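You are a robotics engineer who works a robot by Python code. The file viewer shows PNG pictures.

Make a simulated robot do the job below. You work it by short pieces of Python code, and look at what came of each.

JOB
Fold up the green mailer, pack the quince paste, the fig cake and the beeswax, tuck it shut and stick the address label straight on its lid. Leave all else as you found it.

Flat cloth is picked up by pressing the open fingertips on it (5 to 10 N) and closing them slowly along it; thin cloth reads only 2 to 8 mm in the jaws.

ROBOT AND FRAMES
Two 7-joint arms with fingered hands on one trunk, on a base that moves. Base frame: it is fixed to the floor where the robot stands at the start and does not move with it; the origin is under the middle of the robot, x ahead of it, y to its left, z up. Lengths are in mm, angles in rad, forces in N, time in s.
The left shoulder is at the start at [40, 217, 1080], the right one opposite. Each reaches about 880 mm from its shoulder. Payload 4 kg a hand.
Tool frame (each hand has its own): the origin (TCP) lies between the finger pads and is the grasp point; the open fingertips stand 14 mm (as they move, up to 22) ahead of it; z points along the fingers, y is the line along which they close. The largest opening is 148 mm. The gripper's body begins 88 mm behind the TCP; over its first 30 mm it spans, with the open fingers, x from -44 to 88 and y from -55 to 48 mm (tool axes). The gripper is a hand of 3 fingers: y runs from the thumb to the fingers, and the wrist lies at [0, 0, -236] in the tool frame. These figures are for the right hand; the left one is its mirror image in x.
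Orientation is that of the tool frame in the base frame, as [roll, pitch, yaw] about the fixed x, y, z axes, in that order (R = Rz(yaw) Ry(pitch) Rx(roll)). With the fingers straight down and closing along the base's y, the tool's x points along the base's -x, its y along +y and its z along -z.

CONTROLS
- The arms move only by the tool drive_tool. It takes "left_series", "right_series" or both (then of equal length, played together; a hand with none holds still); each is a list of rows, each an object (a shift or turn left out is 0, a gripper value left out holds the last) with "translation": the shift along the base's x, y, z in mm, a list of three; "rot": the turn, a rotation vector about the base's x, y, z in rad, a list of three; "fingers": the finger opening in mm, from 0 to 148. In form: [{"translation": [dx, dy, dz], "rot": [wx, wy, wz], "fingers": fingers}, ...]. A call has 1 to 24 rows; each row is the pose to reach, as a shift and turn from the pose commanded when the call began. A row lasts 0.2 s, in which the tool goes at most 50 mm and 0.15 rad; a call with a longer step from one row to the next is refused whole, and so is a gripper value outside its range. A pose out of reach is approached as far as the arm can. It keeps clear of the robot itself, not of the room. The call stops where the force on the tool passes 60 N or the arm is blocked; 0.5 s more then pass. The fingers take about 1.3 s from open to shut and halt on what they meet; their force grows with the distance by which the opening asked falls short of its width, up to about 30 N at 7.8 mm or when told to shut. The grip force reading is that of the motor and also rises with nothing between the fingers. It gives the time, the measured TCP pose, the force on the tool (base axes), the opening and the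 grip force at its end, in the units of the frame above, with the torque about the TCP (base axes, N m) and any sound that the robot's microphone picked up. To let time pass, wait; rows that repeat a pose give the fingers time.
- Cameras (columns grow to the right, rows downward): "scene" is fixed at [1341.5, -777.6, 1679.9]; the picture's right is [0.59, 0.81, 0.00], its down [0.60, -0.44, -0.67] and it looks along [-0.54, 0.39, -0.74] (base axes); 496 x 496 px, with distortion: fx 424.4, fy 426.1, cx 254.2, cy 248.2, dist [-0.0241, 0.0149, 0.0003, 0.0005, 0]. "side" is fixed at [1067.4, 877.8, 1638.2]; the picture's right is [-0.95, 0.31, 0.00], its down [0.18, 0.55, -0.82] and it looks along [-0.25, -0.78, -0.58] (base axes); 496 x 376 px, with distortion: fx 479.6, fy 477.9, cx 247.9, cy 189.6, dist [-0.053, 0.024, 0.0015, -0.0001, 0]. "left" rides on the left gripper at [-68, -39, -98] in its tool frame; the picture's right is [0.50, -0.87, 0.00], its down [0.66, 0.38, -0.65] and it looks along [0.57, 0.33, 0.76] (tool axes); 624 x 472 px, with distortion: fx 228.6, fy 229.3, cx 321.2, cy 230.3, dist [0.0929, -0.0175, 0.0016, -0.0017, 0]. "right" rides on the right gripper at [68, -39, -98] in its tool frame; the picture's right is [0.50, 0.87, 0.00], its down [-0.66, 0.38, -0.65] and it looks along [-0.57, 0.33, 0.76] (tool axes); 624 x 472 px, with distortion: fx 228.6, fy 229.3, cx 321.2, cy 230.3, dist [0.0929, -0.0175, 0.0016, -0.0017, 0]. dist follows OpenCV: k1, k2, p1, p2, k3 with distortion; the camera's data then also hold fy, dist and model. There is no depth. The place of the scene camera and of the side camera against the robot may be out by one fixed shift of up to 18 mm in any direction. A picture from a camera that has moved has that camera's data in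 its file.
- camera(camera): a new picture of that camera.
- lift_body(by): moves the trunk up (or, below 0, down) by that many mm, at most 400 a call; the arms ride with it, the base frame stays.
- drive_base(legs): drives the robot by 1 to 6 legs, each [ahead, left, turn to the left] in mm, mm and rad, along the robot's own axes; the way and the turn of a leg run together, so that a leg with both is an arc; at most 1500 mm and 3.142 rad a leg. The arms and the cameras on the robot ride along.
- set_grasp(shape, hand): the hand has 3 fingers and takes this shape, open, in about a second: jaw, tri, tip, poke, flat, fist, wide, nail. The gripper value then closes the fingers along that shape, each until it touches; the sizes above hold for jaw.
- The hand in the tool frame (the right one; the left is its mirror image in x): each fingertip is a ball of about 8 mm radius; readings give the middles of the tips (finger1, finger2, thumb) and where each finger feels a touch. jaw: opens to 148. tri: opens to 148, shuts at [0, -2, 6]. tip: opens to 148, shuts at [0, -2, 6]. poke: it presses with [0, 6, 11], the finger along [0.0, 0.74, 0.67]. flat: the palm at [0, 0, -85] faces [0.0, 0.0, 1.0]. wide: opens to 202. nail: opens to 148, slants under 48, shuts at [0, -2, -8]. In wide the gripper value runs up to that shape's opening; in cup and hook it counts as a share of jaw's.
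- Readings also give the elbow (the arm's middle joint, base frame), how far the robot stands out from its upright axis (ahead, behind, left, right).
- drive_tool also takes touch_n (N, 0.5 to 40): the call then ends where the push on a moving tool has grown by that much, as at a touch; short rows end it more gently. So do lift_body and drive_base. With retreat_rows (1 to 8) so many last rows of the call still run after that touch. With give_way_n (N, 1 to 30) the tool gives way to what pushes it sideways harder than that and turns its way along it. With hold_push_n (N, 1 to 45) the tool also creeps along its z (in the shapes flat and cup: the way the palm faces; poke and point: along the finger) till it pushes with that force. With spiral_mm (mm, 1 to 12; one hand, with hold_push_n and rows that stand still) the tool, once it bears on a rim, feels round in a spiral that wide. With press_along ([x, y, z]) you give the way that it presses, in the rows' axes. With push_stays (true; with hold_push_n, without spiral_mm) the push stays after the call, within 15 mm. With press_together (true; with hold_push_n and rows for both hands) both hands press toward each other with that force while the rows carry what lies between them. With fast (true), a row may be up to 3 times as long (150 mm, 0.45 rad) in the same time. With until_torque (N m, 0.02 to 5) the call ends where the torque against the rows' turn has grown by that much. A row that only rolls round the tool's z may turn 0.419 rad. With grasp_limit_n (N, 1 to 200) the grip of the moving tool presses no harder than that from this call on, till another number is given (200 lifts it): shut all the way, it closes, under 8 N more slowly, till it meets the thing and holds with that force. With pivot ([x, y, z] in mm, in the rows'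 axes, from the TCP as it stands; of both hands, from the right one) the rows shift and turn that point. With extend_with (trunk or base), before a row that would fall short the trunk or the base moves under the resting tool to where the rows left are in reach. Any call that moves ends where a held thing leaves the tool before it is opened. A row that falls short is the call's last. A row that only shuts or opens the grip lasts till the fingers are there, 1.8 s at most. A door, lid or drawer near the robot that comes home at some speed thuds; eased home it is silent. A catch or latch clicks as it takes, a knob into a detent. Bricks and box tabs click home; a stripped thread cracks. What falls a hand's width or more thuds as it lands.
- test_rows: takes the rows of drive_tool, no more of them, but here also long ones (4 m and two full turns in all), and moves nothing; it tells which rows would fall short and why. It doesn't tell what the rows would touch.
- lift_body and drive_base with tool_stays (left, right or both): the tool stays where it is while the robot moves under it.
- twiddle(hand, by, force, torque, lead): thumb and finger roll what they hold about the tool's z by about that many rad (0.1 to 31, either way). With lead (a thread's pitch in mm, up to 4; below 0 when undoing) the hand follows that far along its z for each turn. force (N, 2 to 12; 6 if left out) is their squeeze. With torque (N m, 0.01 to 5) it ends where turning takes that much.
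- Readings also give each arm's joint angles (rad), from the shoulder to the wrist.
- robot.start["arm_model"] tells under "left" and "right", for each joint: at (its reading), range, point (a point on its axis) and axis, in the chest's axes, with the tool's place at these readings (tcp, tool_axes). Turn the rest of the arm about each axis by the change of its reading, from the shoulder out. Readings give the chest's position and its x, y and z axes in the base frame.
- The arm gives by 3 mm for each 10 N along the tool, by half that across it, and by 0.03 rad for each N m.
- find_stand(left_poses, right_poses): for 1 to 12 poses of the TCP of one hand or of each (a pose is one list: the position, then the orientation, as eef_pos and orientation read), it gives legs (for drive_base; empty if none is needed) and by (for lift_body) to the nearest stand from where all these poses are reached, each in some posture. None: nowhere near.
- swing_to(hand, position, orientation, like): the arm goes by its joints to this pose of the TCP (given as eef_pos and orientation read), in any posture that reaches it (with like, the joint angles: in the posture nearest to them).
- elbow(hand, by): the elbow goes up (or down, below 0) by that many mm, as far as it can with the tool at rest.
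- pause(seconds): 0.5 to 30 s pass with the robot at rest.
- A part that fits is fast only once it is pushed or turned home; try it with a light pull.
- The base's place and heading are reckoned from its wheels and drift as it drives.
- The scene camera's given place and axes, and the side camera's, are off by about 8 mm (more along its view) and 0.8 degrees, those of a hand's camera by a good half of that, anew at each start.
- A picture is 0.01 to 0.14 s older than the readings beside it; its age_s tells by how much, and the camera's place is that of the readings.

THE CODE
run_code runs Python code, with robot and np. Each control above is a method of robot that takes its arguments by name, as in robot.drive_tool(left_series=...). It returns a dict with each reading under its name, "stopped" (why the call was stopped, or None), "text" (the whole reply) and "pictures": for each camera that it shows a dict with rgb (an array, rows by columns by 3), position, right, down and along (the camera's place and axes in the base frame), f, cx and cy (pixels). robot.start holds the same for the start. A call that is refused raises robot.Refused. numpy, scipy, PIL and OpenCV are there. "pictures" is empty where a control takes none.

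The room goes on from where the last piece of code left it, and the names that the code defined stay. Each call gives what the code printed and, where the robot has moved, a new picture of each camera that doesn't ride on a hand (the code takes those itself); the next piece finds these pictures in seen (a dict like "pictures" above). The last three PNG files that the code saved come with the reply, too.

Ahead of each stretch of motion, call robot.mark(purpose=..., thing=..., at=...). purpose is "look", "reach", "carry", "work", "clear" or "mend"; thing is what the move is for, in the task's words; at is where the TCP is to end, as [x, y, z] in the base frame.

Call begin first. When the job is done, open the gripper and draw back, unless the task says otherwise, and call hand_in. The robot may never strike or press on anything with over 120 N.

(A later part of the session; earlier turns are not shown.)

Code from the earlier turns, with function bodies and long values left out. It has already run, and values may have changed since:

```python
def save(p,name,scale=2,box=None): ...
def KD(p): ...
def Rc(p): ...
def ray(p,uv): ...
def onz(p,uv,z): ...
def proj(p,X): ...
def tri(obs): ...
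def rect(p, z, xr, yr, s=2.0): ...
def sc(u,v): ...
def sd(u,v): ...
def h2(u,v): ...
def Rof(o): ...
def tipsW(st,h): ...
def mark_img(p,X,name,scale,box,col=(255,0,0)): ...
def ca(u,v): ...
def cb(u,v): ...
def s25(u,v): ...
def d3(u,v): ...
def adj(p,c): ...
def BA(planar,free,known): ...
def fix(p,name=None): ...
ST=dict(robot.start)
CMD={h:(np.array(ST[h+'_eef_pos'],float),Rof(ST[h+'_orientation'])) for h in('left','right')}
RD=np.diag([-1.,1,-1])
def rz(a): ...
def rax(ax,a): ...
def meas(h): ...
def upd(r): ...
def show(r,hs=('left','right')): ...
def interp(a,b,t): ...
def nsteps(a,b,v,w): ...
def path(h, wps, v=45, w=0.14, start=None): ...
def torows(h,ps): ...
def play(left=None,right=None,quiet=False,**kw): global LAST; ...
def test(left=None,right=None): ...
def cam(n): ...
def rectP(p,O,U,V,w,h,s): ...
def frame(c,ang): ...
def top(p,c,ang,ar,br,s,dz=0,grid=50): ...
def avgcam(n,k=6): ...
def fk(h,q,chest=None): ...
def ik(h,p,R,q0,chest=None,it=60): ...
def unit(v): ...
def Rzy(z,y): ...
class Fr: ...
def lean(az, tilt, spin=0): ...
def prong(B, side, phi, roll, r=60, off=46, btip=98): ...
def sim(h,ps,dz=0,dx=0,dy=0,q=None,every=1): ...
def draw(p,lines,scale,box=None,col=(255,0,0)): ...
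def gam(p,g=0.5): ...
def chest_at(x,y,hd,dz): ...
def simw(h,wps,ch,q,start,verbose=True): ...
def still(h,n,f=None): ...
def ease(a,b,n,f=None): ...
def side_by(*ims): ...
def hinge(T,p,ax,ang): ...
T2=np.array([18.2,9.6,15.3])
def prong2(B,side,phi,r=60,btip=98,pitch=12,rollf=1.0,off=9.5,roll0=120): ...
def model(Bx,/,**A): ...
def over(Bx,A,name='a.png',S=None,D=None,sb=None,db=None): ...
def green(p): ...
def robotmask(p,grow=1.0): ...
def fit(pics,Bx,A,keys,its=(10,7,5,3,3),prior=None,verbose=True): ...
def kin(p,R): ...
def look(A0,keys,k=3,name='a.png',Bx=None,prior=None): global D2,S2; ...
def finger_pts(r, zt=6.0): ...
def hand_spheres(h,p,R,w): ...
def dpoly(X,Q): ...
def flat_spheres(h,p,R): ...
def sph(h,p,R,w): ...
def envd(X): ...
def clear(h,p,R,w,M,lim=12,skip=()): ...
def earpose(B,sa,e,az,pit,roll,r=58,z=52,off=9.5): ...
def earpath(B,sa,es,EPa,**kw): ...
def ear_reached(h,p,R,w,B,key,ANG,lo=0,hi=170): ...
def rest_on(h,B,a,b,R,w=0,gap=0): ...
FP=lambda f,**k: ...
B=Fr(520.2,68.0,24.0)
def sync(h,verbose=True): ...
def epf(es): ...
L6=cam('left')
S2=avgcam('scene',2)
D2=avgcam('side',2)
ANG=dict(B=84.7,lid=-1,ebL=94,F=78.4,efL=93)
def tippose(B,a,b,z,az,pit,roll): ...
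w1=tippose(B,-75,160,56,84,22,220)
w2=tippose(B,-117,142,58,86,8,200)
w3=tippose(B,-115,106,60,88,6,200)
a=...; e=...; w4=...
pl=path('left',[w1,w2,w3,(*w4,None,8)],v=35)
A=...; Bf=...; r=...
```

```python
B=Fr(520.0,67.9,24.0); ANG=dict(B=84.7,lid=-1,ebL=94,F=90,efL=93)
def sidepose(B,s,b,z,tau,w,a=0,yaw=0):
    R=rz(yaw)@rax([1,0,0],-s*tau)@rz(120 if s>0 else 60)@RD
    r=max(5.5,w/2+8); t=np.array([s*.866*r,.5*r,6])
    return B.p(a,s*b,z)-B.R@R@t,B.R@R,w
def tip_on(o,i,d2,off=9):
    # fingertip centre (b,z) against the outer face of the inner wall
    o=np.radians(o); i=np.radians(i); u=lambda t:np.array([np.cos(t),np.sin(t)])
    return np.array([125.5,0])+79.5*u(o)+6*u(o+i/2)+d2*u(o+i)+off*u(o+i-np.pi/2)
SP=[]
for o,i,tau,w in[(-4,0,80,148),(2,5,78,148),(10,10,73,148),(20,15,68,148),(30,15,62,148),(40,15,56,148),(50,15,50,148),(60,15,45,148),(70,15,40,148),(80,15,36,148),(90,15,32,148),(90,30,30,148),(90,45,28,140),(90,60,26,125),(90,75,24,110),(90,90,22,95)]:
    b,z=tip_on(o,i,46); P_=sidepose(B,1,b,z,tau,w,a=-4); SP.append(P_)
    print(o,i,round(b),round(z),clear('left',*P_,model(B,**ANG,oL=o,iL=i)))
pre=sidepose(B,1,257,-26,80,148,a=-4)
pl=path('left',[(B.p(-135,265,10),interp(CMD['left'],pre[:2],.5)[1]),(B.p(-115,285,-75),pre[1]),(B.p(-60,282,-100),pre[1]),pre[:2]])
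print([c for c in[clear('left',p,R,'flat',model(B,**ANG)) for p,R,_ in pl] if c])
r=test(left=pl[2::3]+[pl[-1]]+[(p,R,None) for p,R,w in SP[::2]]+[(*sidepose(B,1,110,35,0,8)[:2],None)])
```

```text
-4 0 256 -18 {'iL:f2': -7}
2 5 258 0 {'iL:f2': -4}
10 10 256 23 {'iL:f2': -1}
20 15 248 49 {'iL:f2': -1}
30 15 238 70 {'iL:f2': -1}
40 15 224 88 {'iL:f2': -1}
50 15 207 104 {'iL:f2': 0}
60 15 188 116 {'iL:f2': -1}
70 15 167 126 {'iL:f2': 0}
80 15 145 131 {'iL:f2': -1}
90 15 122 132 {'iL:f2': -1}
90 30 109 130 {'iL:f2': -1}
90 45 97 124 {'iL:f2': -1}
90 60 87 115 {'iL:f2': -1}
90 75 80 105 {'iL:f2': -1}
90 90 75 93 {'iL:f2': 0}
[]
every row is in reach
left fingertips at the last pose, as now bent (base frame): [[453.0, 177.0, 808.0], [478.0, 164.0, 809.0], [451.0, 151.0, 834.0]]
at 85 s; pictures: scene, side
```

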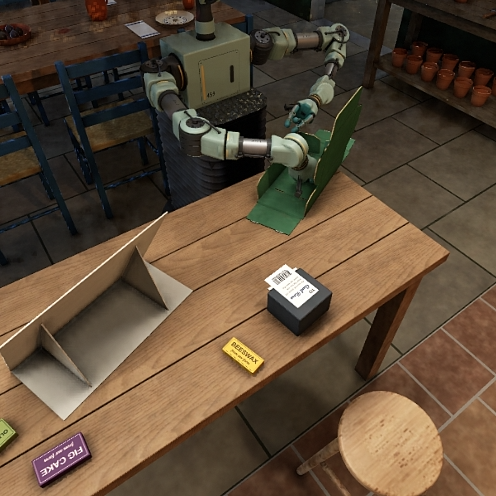

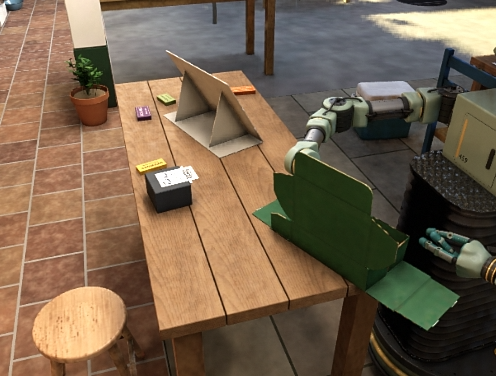

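```python
robot.mark(purpose='reach',thing='green mailer left side wall',at=pre[0].tolist())
r=play(left=pl)
r=robot.set_grasp(shape='jaw',hand='left'); upd(r); print(r['left_fingertips'],r['left_width'])
pl=path('left',[(p,R,148) for p,R,w in SP[:12]],v=30)
robot.mark(purpose='work',thing='green mailer left side wall',at=pl[-1][0].tolist())
r=play(left=pl); show(r,('right',))
Bf,A=look(dict(ANG,oL=88,iL=30),['x','y','ang','B','F','oL','iL'])
L5=cam('left'); R5=cam('right'); M=list(model(B,**dict(ANG,oL=90,iL=30)).values())
side_by(draw(gam(fix(L5),.7),M,1.25),draw(gam(fix(R5),.7),M,1.25)).save('c.png')
```

```text
t 87.8 stopped: None
  left pos [402.0, 317.4, 674.6] ori [1.899, -1.016, 0.131] F [0.3, -0.7, 0.2] T [0.0, 0.0, 0.01] w 142.3 g 0.2
  > right_touch: [-, -, [0.6, -2.8, 8.0]]
[[-68.7, 40.0, 6.7], [68.5, 39.5, 6.9], [-0.4, -78.7, 7.6]] 146.8
t 91.7 stopped: None
  left pos [442.7, 233.1, 875.3] ori [2.856, -0.455, -0.558] F [-2.0, 1.1, 0.8] T [-0.1, -0.05, -0.06] w 147.4 g 0.1
  > left_touch: [-, [77.3, 44.3, 11.1], -]
  > right_touch: [-, -, [1.1, -3.1, 8.1]]
t 91.7 stopped: None
  right pos [555.7, 51.1, 796.9] ori [3.041, 0.627, -1.431] F [4.2, 3.8, 25.8] T [0.14, -0.13, -0.01] w 0.0 g 29.7
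  > left_touch: [-, [77.3, 44.3, 11.1], -]
  > right_touch: [-, -, [1.1, -3.1, 8.1]]
n 458 med 0.31 {'x': '519.4±0.4', 'y': '66.5±0.6', 'ang': '24.0±0.1', 'B': '84.7±0.1', 'F': '90.6±0.9', 'oL': '87.0±1.2', 'iL': '36.7±2.3'}
at 92 s; pictures: scene, side, a.png, c.png
```

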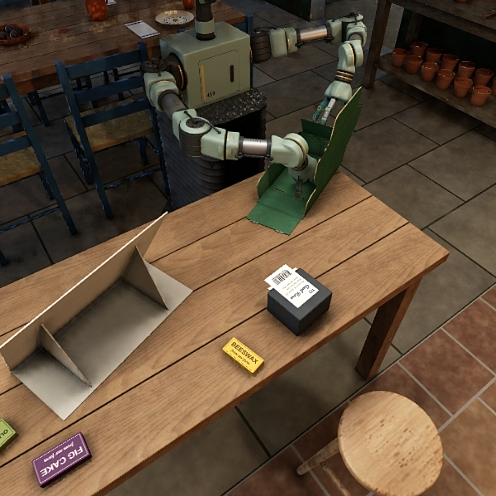

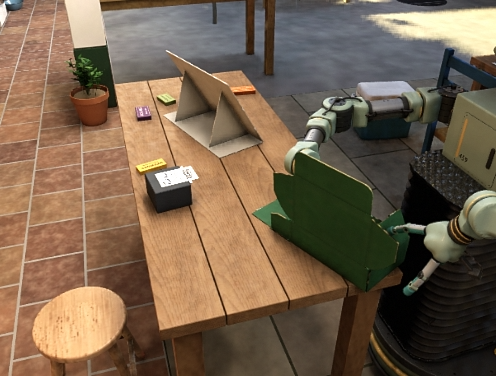

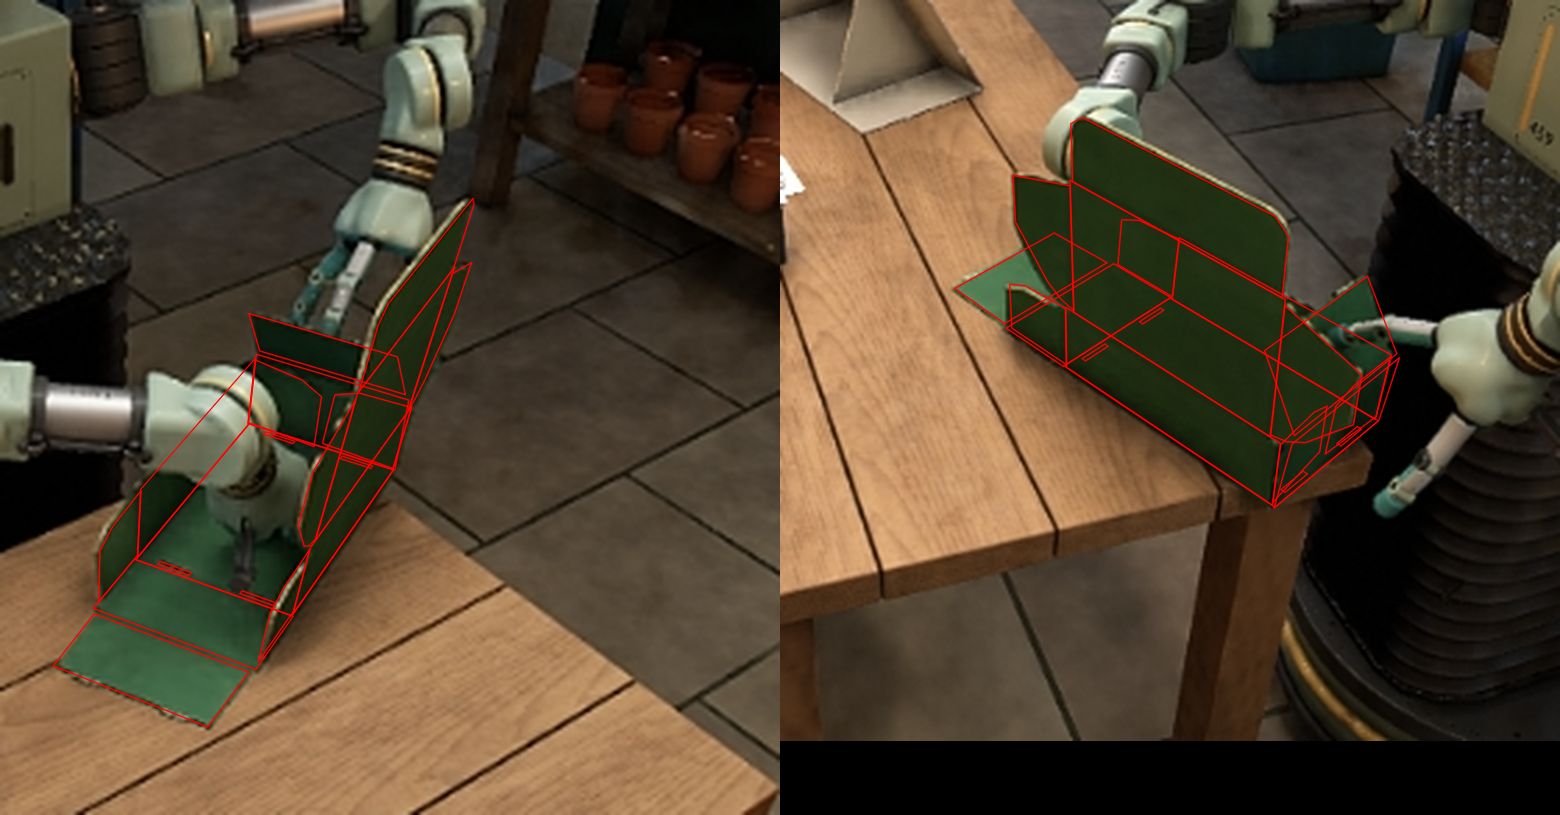

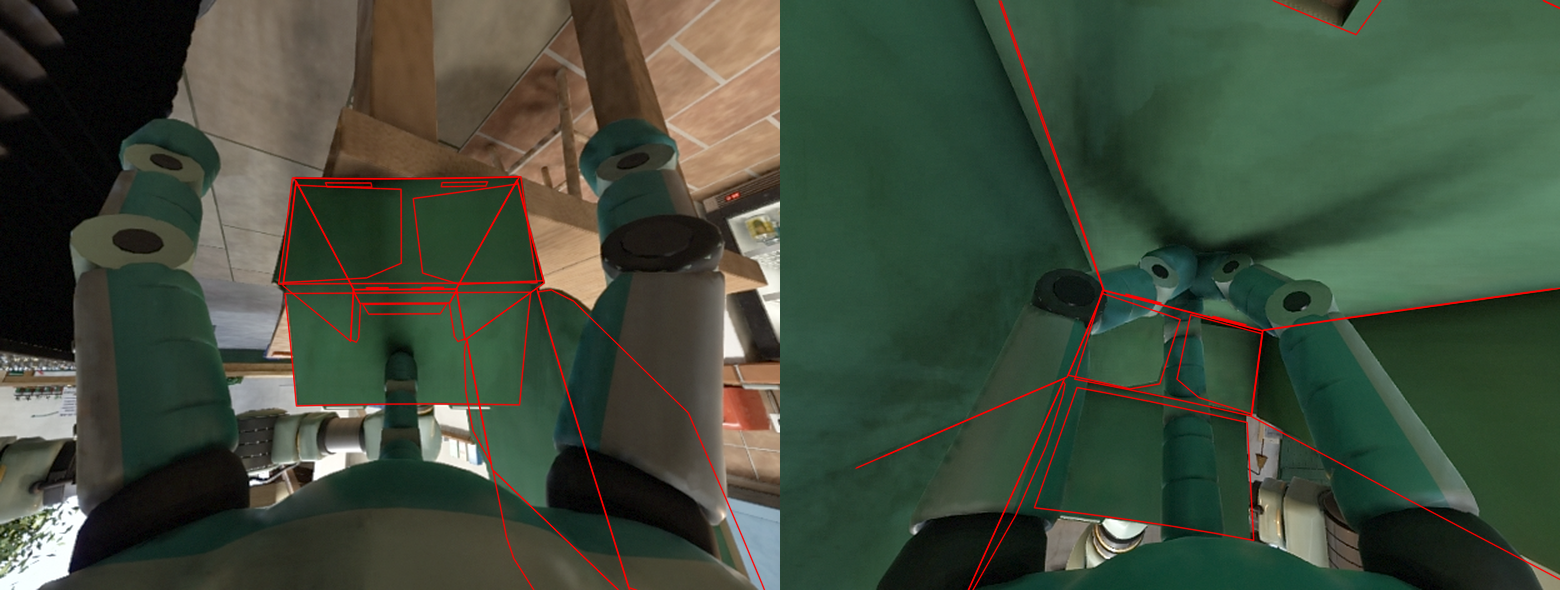

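```python
def rollpose(B,s,i,tau,bo=137,d2=46,o=90,a=-2,off=8.5):
    b,z=tip_on(o,i,d2,off); r=(bo-b)/1.5/np.cos(np.radians(tau)); w=float(np.clip(2*(r-8),0,148))
    return sidepose(B,s,b,z,tau,w,a=a)
RL1=[rollpose(B,1,i,tau,bo) for i,tau,bo in[(38,29,255),(46,28,235),(54,27,212),(62,26,192),(70,25,175),(78,24,160),(86,23,150),(94,21,143),(102,19,140),(110,17,138),(118,15,137)]]
for P_,i in zip(RL1,range(38,120,8)): print(i,round(P_[2]),B.loc(P_[0]).round(),clear('left',*P_,model(B,**ANG,oL=90,iL=i),lim=8))
robot.mark(purpose='work',thing='green mailer left side wall',at=RL1[-1][0].tolist())
r=play(left=RL1+[RL1[-1]]); print(r['left_fingertips'],B.loc(tipsW(ST,'left')))
S2=avgcam('scene',2); D2=avgcam('side',2); over(B,dict(ANG,oL=90,iL=118))
L5=cam('left'); R5=cam('right'); M=list(model(B,**dict(ANG,oL=90,iL=118)).values())
side_by(draw(gam(fix(L5),.7),M,1.25),draw(gam(fix(R5),.7),M,2.5,(170,170,480,400))).save('c.png')
```

```text
38 148 [ -2. 177.  92.] {'iL:f2': -1}
46 148 [ -2. 171.  90.] {'iL:f2': -1}
54 148 [ -2. 166.  87.] {'iL:f2': -1}
62 142 [ -2. 159.  85.] {'iL:f2': -1}
70 121 [ -2. 146.  85.] {'iL:f2': -1}
78 103 [ -2. 135.  83.] {'iL:f2': -1}
86 91 [ -2. 128.  80.] {'iL:f2': -1}
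94 82 [ -2. 122.  77.] {'oL:f1': 8, 'oL:th': 8, 'iL:f2': -1}
102 77 [ -2. 120.  73.] {'oL:f1': 5, 'oL:th': 5, 'iL:f2': -1}
110 73 [ -2. 119.  68.] {'oL:f1': 3, 'oL:th': 3, 'iL:f2': -1}
118 69 [ -2. 118.  63.] {'efL:f1': 7, 'oL:f1': 2, 'oL:th': 2, 'iL:f2': -1}
t 94.7 stopped: None
  left pos [471.1, 173.8, 846.8] ori [3.001, -0.227, -0.611] F [-0.1, -0.4, 1.3] T [-0.08, -0.03, -0.02] w 64.0 g 0.1
  > left_touch: [[-24.6, 21.7, 6.0], [38.3, 20.8, 13.8], -]
  > right_touch: [-, -, [0.2, -2.9, 8.5]]
[[-30.3, 17.0, 4.7], [38.9, 22.9, 5.2], [0.3, -37.3, 4.6]] [[-31.531 132.497  56.068]
 [ -1.919  71.718  71.965]
 [ 30.792 133.181  55.637]]
at 95 s; pictures: scene, side, a.png, c.png
```

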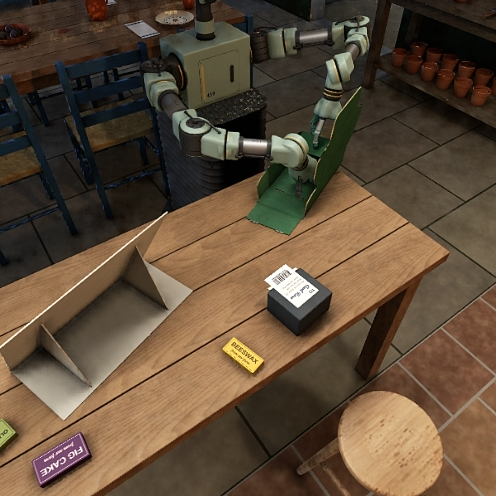

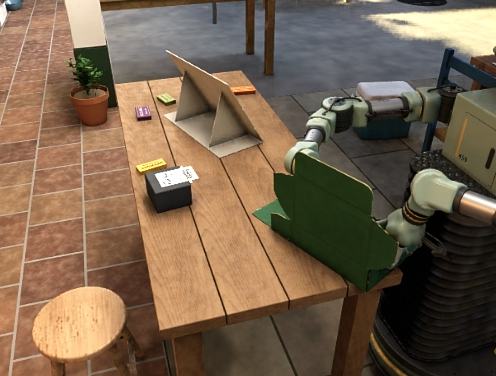

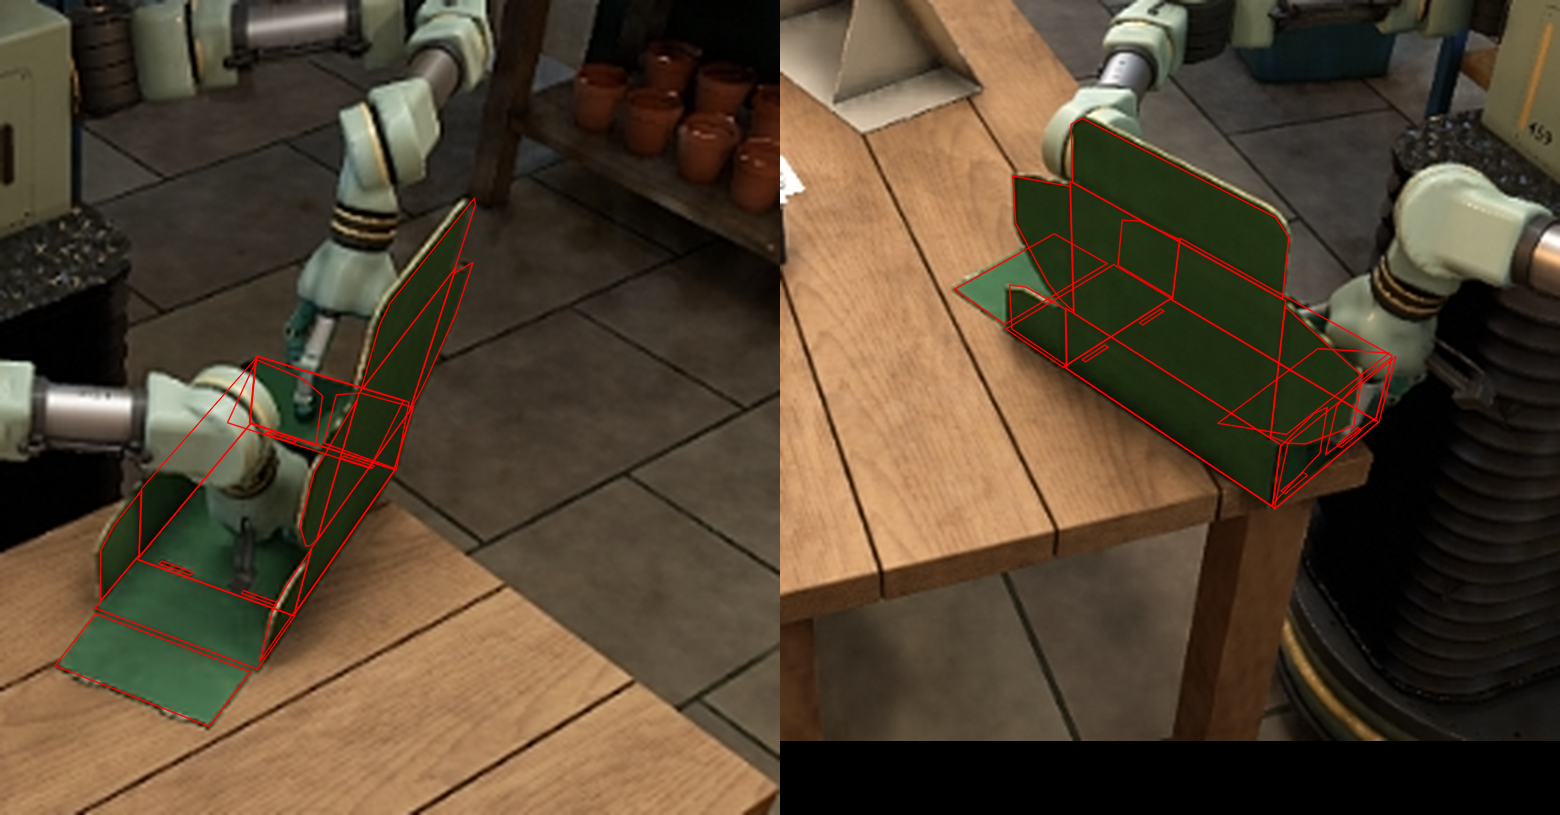

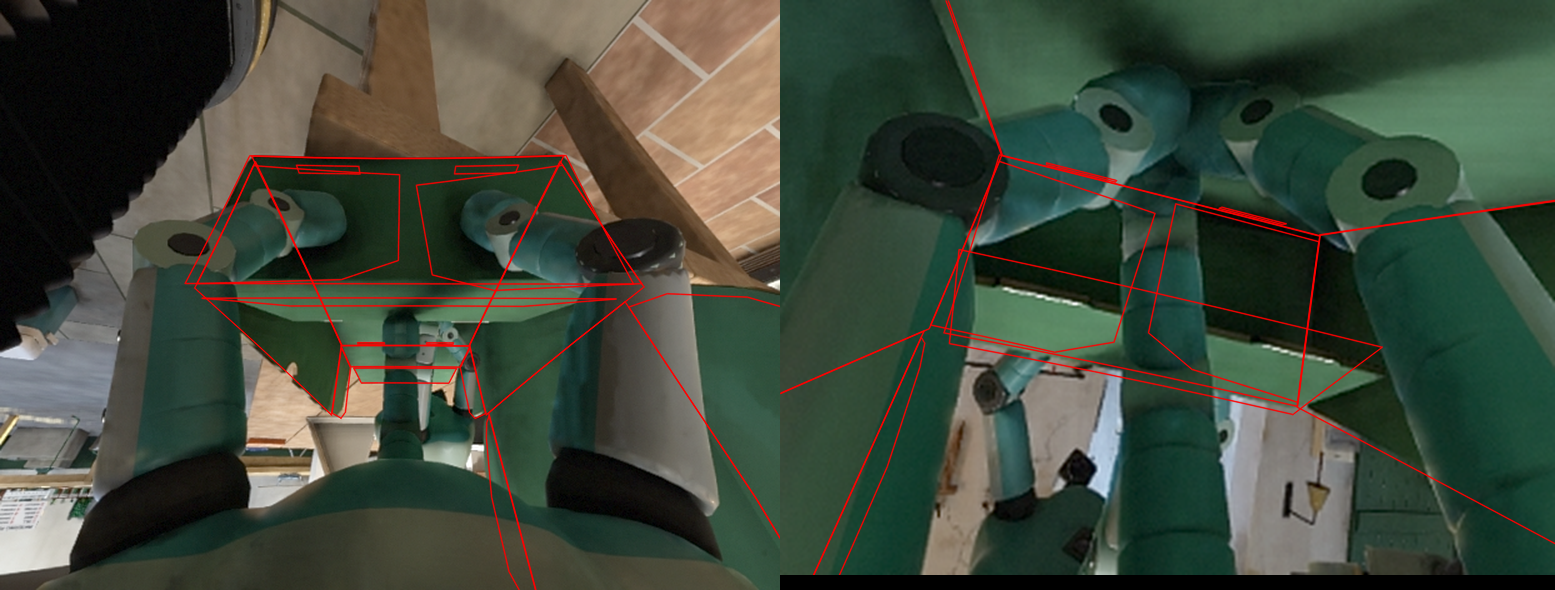

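```python
RL2=[rollpose(B,1,i,tau,bo,d2=d2) for i,tau,bo,d2 in[(125,13,136,46),(132,11,136,47),(139,9,135,48),(146,7,135,49),(153,5,135,50),(160,4,134,51),(167,3,134,52),(173,2,134,52),(180,1,134,52)]]
for P_ in RL2: print(round(P_[2]),B.loc(P_[0]).round())
robot.mark(purpose='work',thing='green mailer left side wall',at=RL2[-1][0].tolist())
r=play(left=RL2+[(*RL2[-1][:2],0)],grasp_limit_n=20); print(r['text'][-900:]); print(B.loc(tipsW(ST,'left')))
S2=avgcam('scene',2); D2=avgcam('side',2); over(B,dict(ANG,oL=90,iL=180))
L5=cam('left'); R5=cam('right'); M=list(model(B,**dict(ANG,oL=90,iL=180)).values())
side_by(draw(gam(fix(L5),.7),M,1.25),draw(gam(fix(R5),.7),M,2.5,(170,170,480,400))).save('c.png')
```

```text
64 [ -2. 118.  60.]
61 [ -2. 118.  55.]
56 [ -2. 118.  51.]
51 [ -2. 119.  47.]
45 [ -2. 120.  44.]
37 [ -2. 121.  40.]
30 [ -2. 123.  36.]
23 [ -2. 124.  35.]
15 [ -2. 126.  33.]
t 97.8 stopped: None
  left pos [467.6, 181.0, 818.3] ori [3.13, -0.022, -0.629] F [1.3, -2.7, 5.0] T [-0.22, -0.1, 0.04] w 33.6 g 17.2
  > left_touch: [[-4.7, 4.5, -0.5], [19.1, 10.4, 5.2], [5.0, -13.4, 2.4]]
  > right_touch: [-, -, [-0.3, -3.5, 8.2]]
0.4, 5.2], [5.0, -13.4, 2.4]]
left_joint angles: [1.927, 0.674, -1.955, 1.916, -1.822, 1.562, 1.648]
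left_elbow: [326.1, 422.4, 1115.6]
right_eef_pos: [555.7, 51.0, 796.9]
right_orientation: [3.041, 0.627, -1.431]
right_wrist_force: [3.4, 4.5, 24.7]
right_still pressing with: 26
right_ft_torque: [0.15, -0.12, 0.0]
right_width: 0.0
right_grip_force: 30.0
right_shape: jaw
right_fingertips: [[-0.5, 5.9, 5.0], [-8.0, -0.1, 6.0], [-0.3, -4.6, 2.5]]
right_touch: [-, -, [-0.3, -3.5, 8.2]]
right_joint angles: [1.538, 0.258, -1.616, 1.159, -1.417, 1.396, 0.201]
right_elbow: [403.9, -280.1, 1005.8]
left joints allow a turn about the tool's z of: [4.538, -1.396]
trunk travel left (down, up): [-188.0, 317.0]
robot x, y, heading: [-2.9, 1.4, -0.003]
stands out: [649.0, 276.0, 496.0, 350.0]
chest position: [3.7, 0.8, 1018.4]
chest axes: [[1.0, 0.0, -0.0026], [0.0, 1.0, -0.0005], [0.0026, 0.0005, 1.0]]
[[ -9.276 132.479  36.298]
 [ -1.531  97.726  33.168]
 [ 11.5   132.637  34.613]]
at 98 s; pictures: scene, side, a.png, c.png
```

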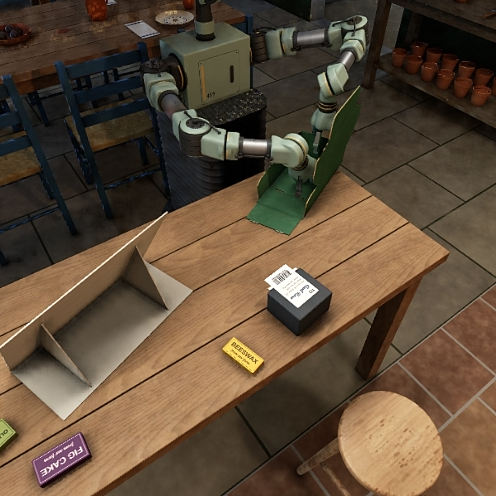

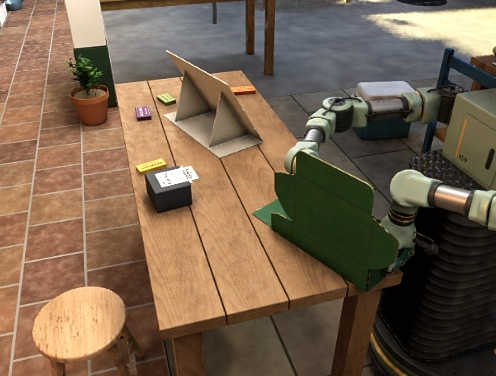

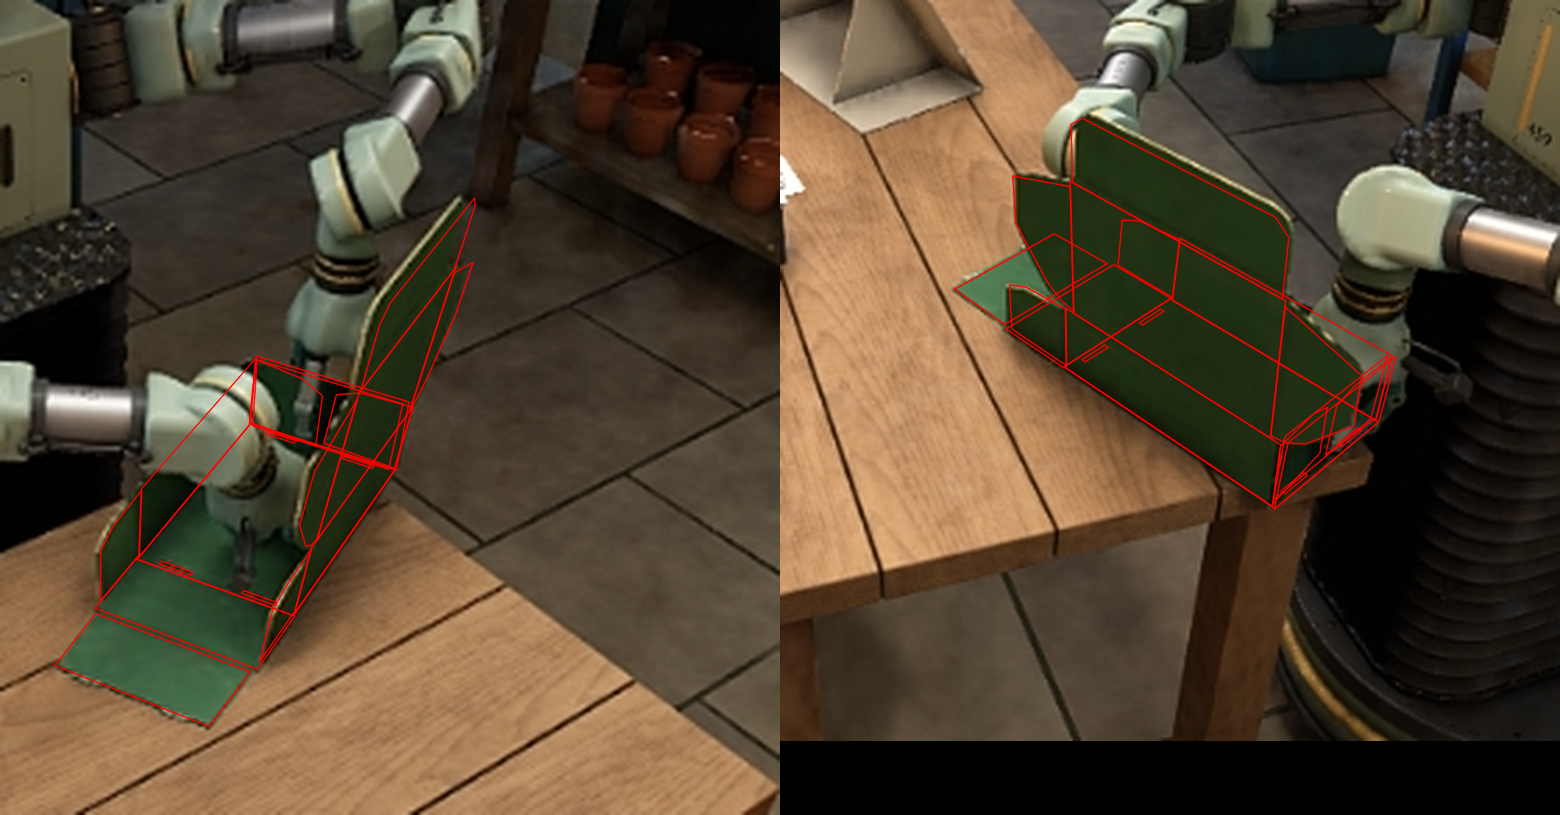

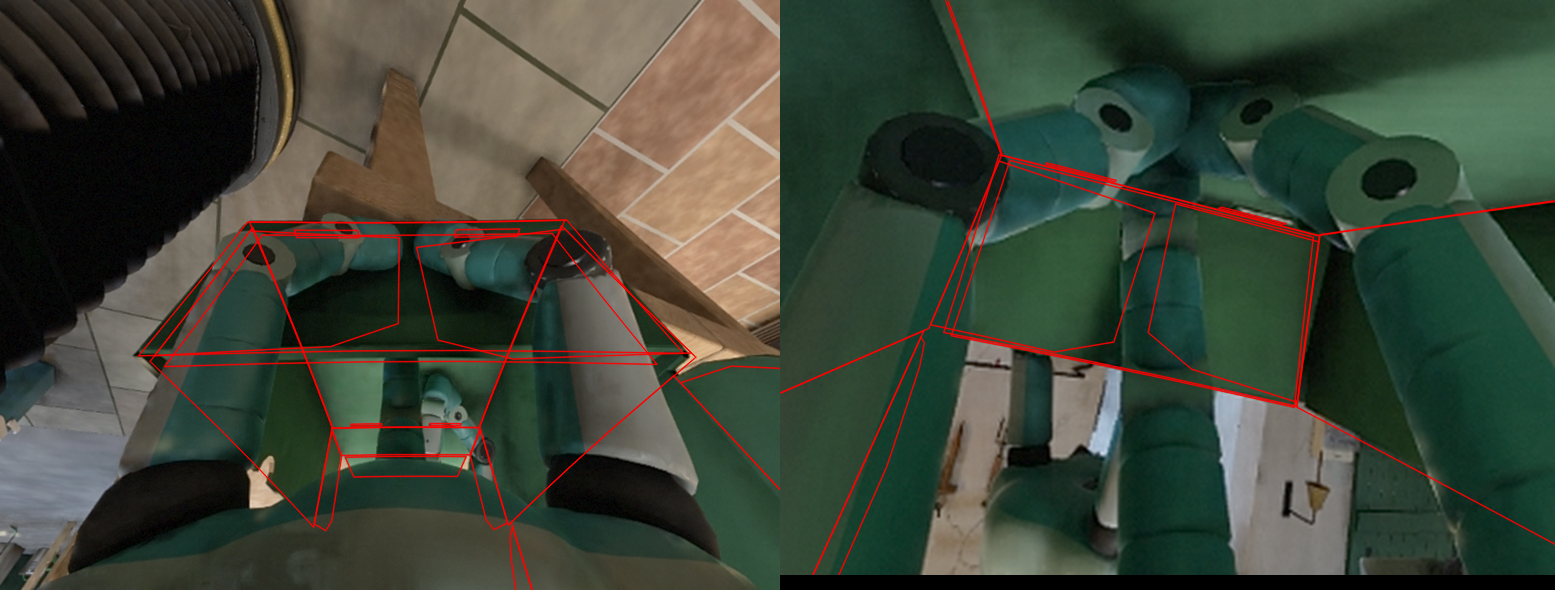

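```python
L5=avgcam('left',4); R5=avgcam('right',6)
draw(gam(fix(R5),.6),[],7,(225,205,425,350)).save('a.png')
draw(gam(fix(R5),.6),[v for k,v in model(B,**dict(ANG,oL=90,iL=163)).items() if k in('iL','slot1L','slot-1L','base')],7,(225,205,425,350)).save('b.png')
draw(gam(fix(L5),.6),[],3,(80,130,600,430)).save('c.png')
print(LAST['text'][:700])
```

```text
time_s: 97.8
left_eef_pos: [467.6, 181.0, 818.3]
left_orientation: [3.13, -0.022, -0.629]
left_wrist_force: [1.3, -2.7, 5.0]
left_ft_torque: [-0.22, -0.1, 0.04]
left_width: 33.6
left_grip_force: 17.2
left_shape: jaw
left_fingertips: [[-10.5, 2.5, 0.1], [23.4, 13.1, 4.1], [-0.3, -15.6, 1.8]]
left_touch: [[-4.7, 4.5, -0.5], [19.1, 10.4, 5.2], [5.0, -13.4, 2.4]]
left_joint angles: [1.927, 0.674, -1.955, 1.916, -1.822, 1.562, 1.648]
left_elbow: [326.1, 422.4, 1115.6]
right_eef_pos: [555.7, 51.0, 796.9]
right_orientation: [3.041, 0.627, -1.431]
right_wrist_force: [3.4, 4.5, 24.7]
right_still pressing with: 26
right_ft_torque: [0.15, -0.12, 0.0]
right_width: 0.0
right_grip_force: 30.0
right_shape:
at 98 s; pictures: a.png, b.png, c.png
```

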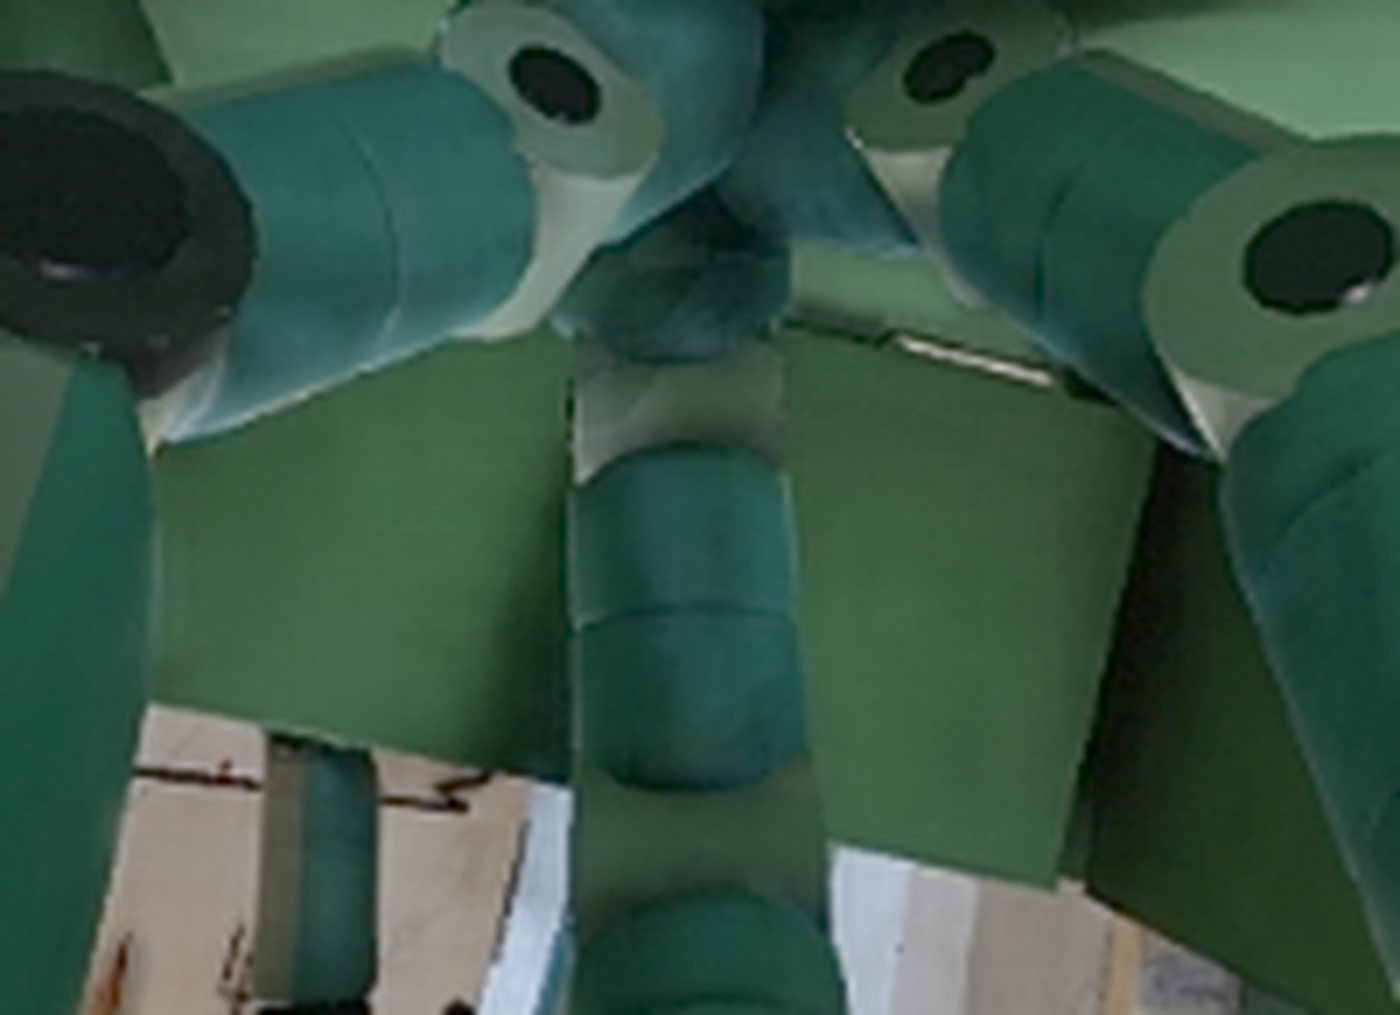

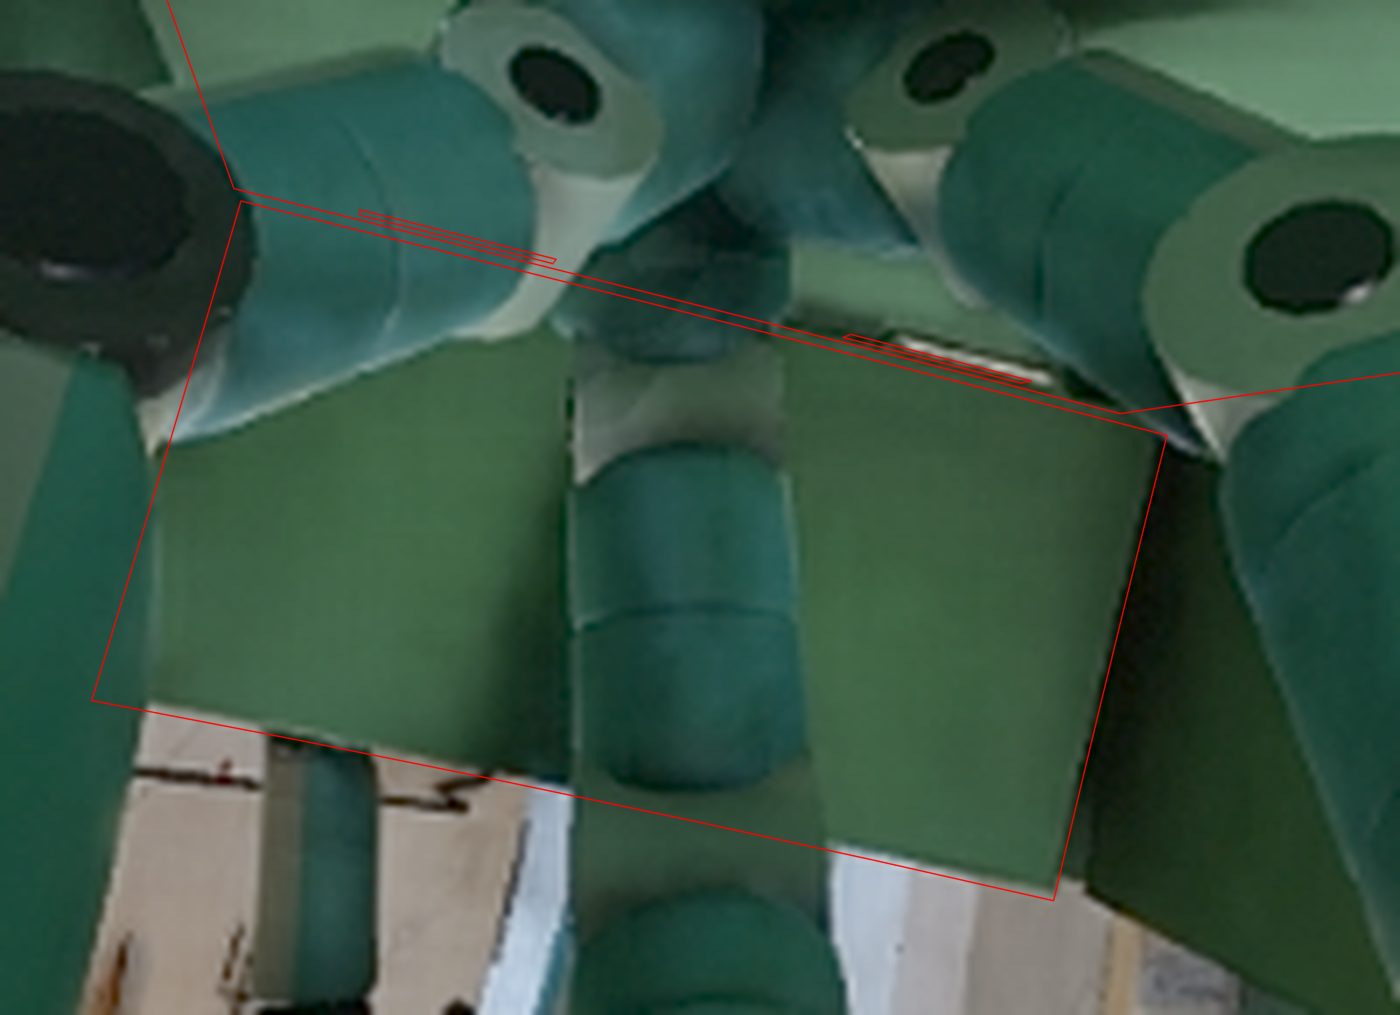

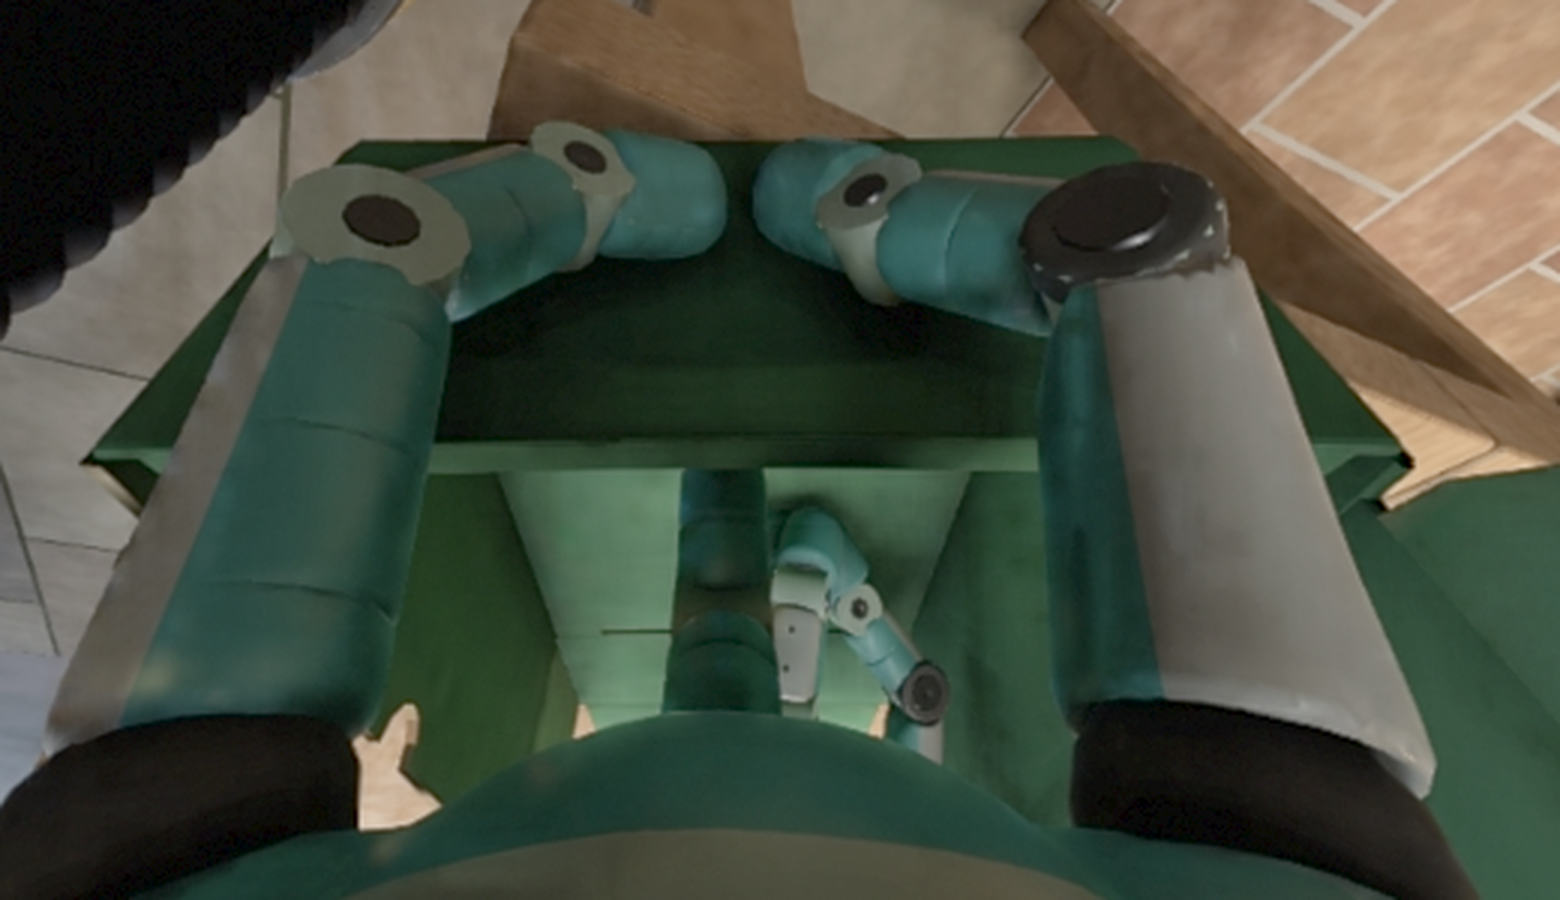

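```python
robot.mark(purpose='work',thing='green mailer left side wall',at=CMD['left'][0].tolist())
r=play(left=still('left',5,0),grasp_limit_n=200); print(B.loc(tipsW(ST,'left')))
R5=avgcam('right',4)
draw(gam(fix(R5),.6),[],6,(225,205,425,350)).save('a.png')
```

```text
t 99.4 stopped: None
  left pos [468.6, 180.7, 818.1] ori [3.126, -0.024, -0.622] F [1.2, -2.0, 5.0] T [-0.26, -0.07, 0.12] w 31.9 g 29.7
  > left_touch: [[-2.2, -1.9, 1.6], [19.6, 10.5, 5.2], [3.3, -10.4, 1.0]]
  > right_touch: [-, -, [0.2, -3.8, 7.3]]
[[ -1.677 131.773  38.378]
 [ -1.863  97.112  34.067]
 [ 10.292 130.233  35.205]]
at 100 s; pictures: scene, side, a.png
```

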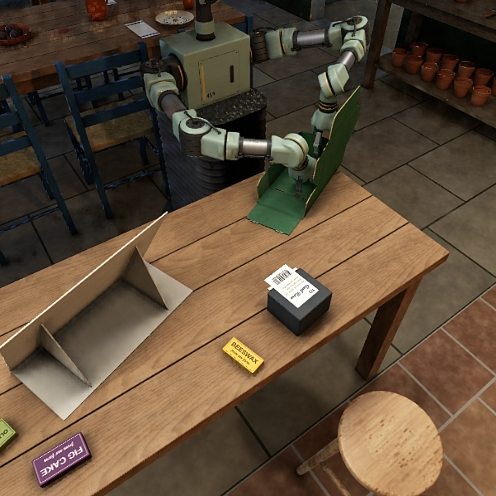

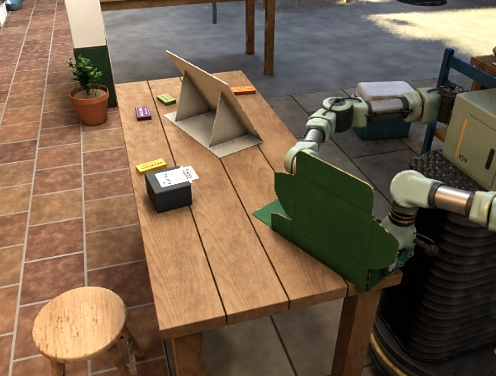

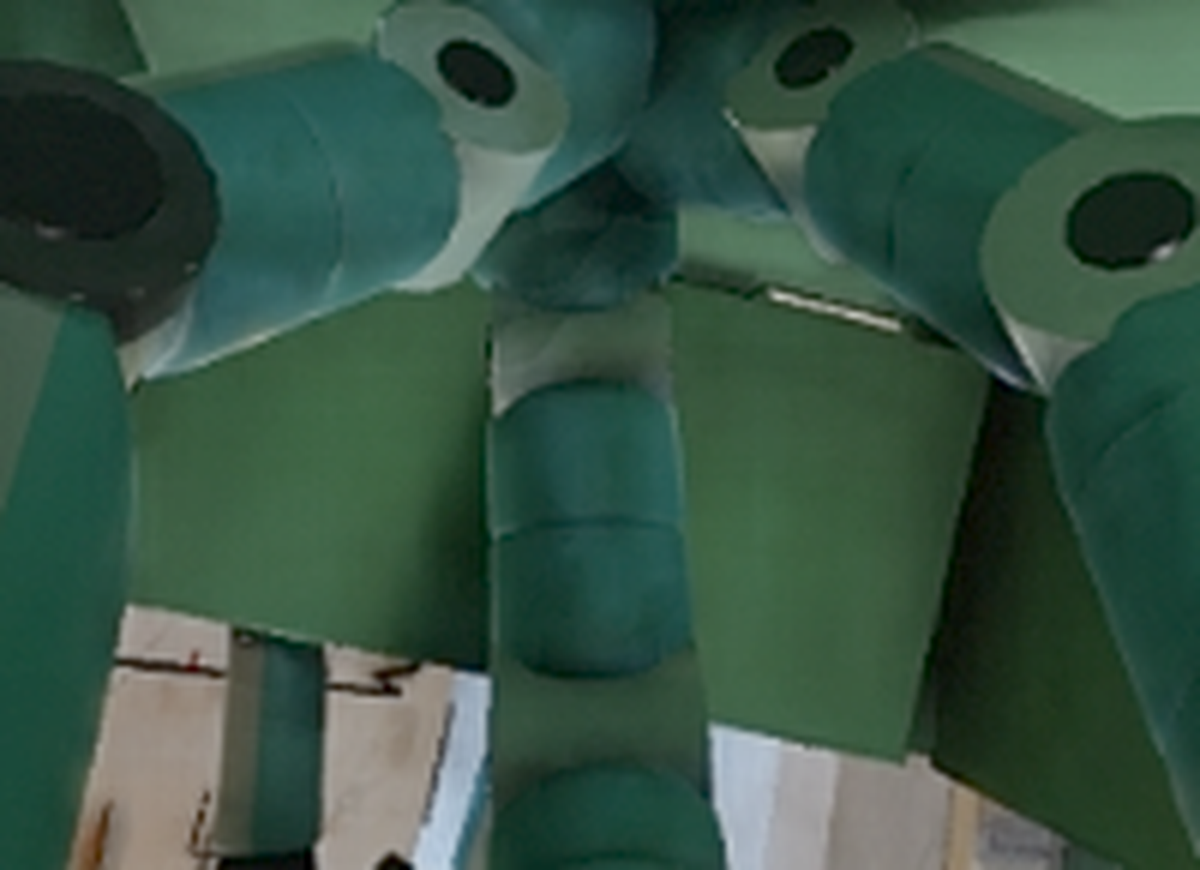

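```python
p0,R0m=CMD['left']; ax=B.R[:,0]
pl=[(p0+B.R@[0,1.0*t,6*t],rax(ax,-7*t)@R0m,0) for t in(.25,.5,.75,1,1,1)]
robot.mark(purpose='work',thing='green mailer left side wall',at=pl[-1][0].tolist())
r=play(left=pl); print(B.loc(tipsW(ST,'left')),B.R.T@r['left_wrist_force'],B.R.T@r['left_ft_torque'])
R5=avgcam('right',4)
draw(gam(fix(R5),.6),[],6,(225,205,425,350)).save('a.png')
```

```text
t 101.1 stopped: None
  left pos [465.5, 182.3, 818.2] ori [3.069, -0.115, -0.621] F [2.9, -2.9, -5.6] T [0.08, 0.06, 0.06] w 21.9 g 30.3
  > left_touch: [-, [8.6, 6.1, 2.0], -]
  > right_touch: [-, -, [-0.7, -2.5, 7.9]]
[[ -5.961 132.016  36.792]
 [ -3.478 110.795  36.552]
 [  5.033 131.253  34.322]] [ 1.47  -3.829 -5.6  ] [0.097 0.022 0.06 ]
at 101 s; pictures: scene, side, a.png
```

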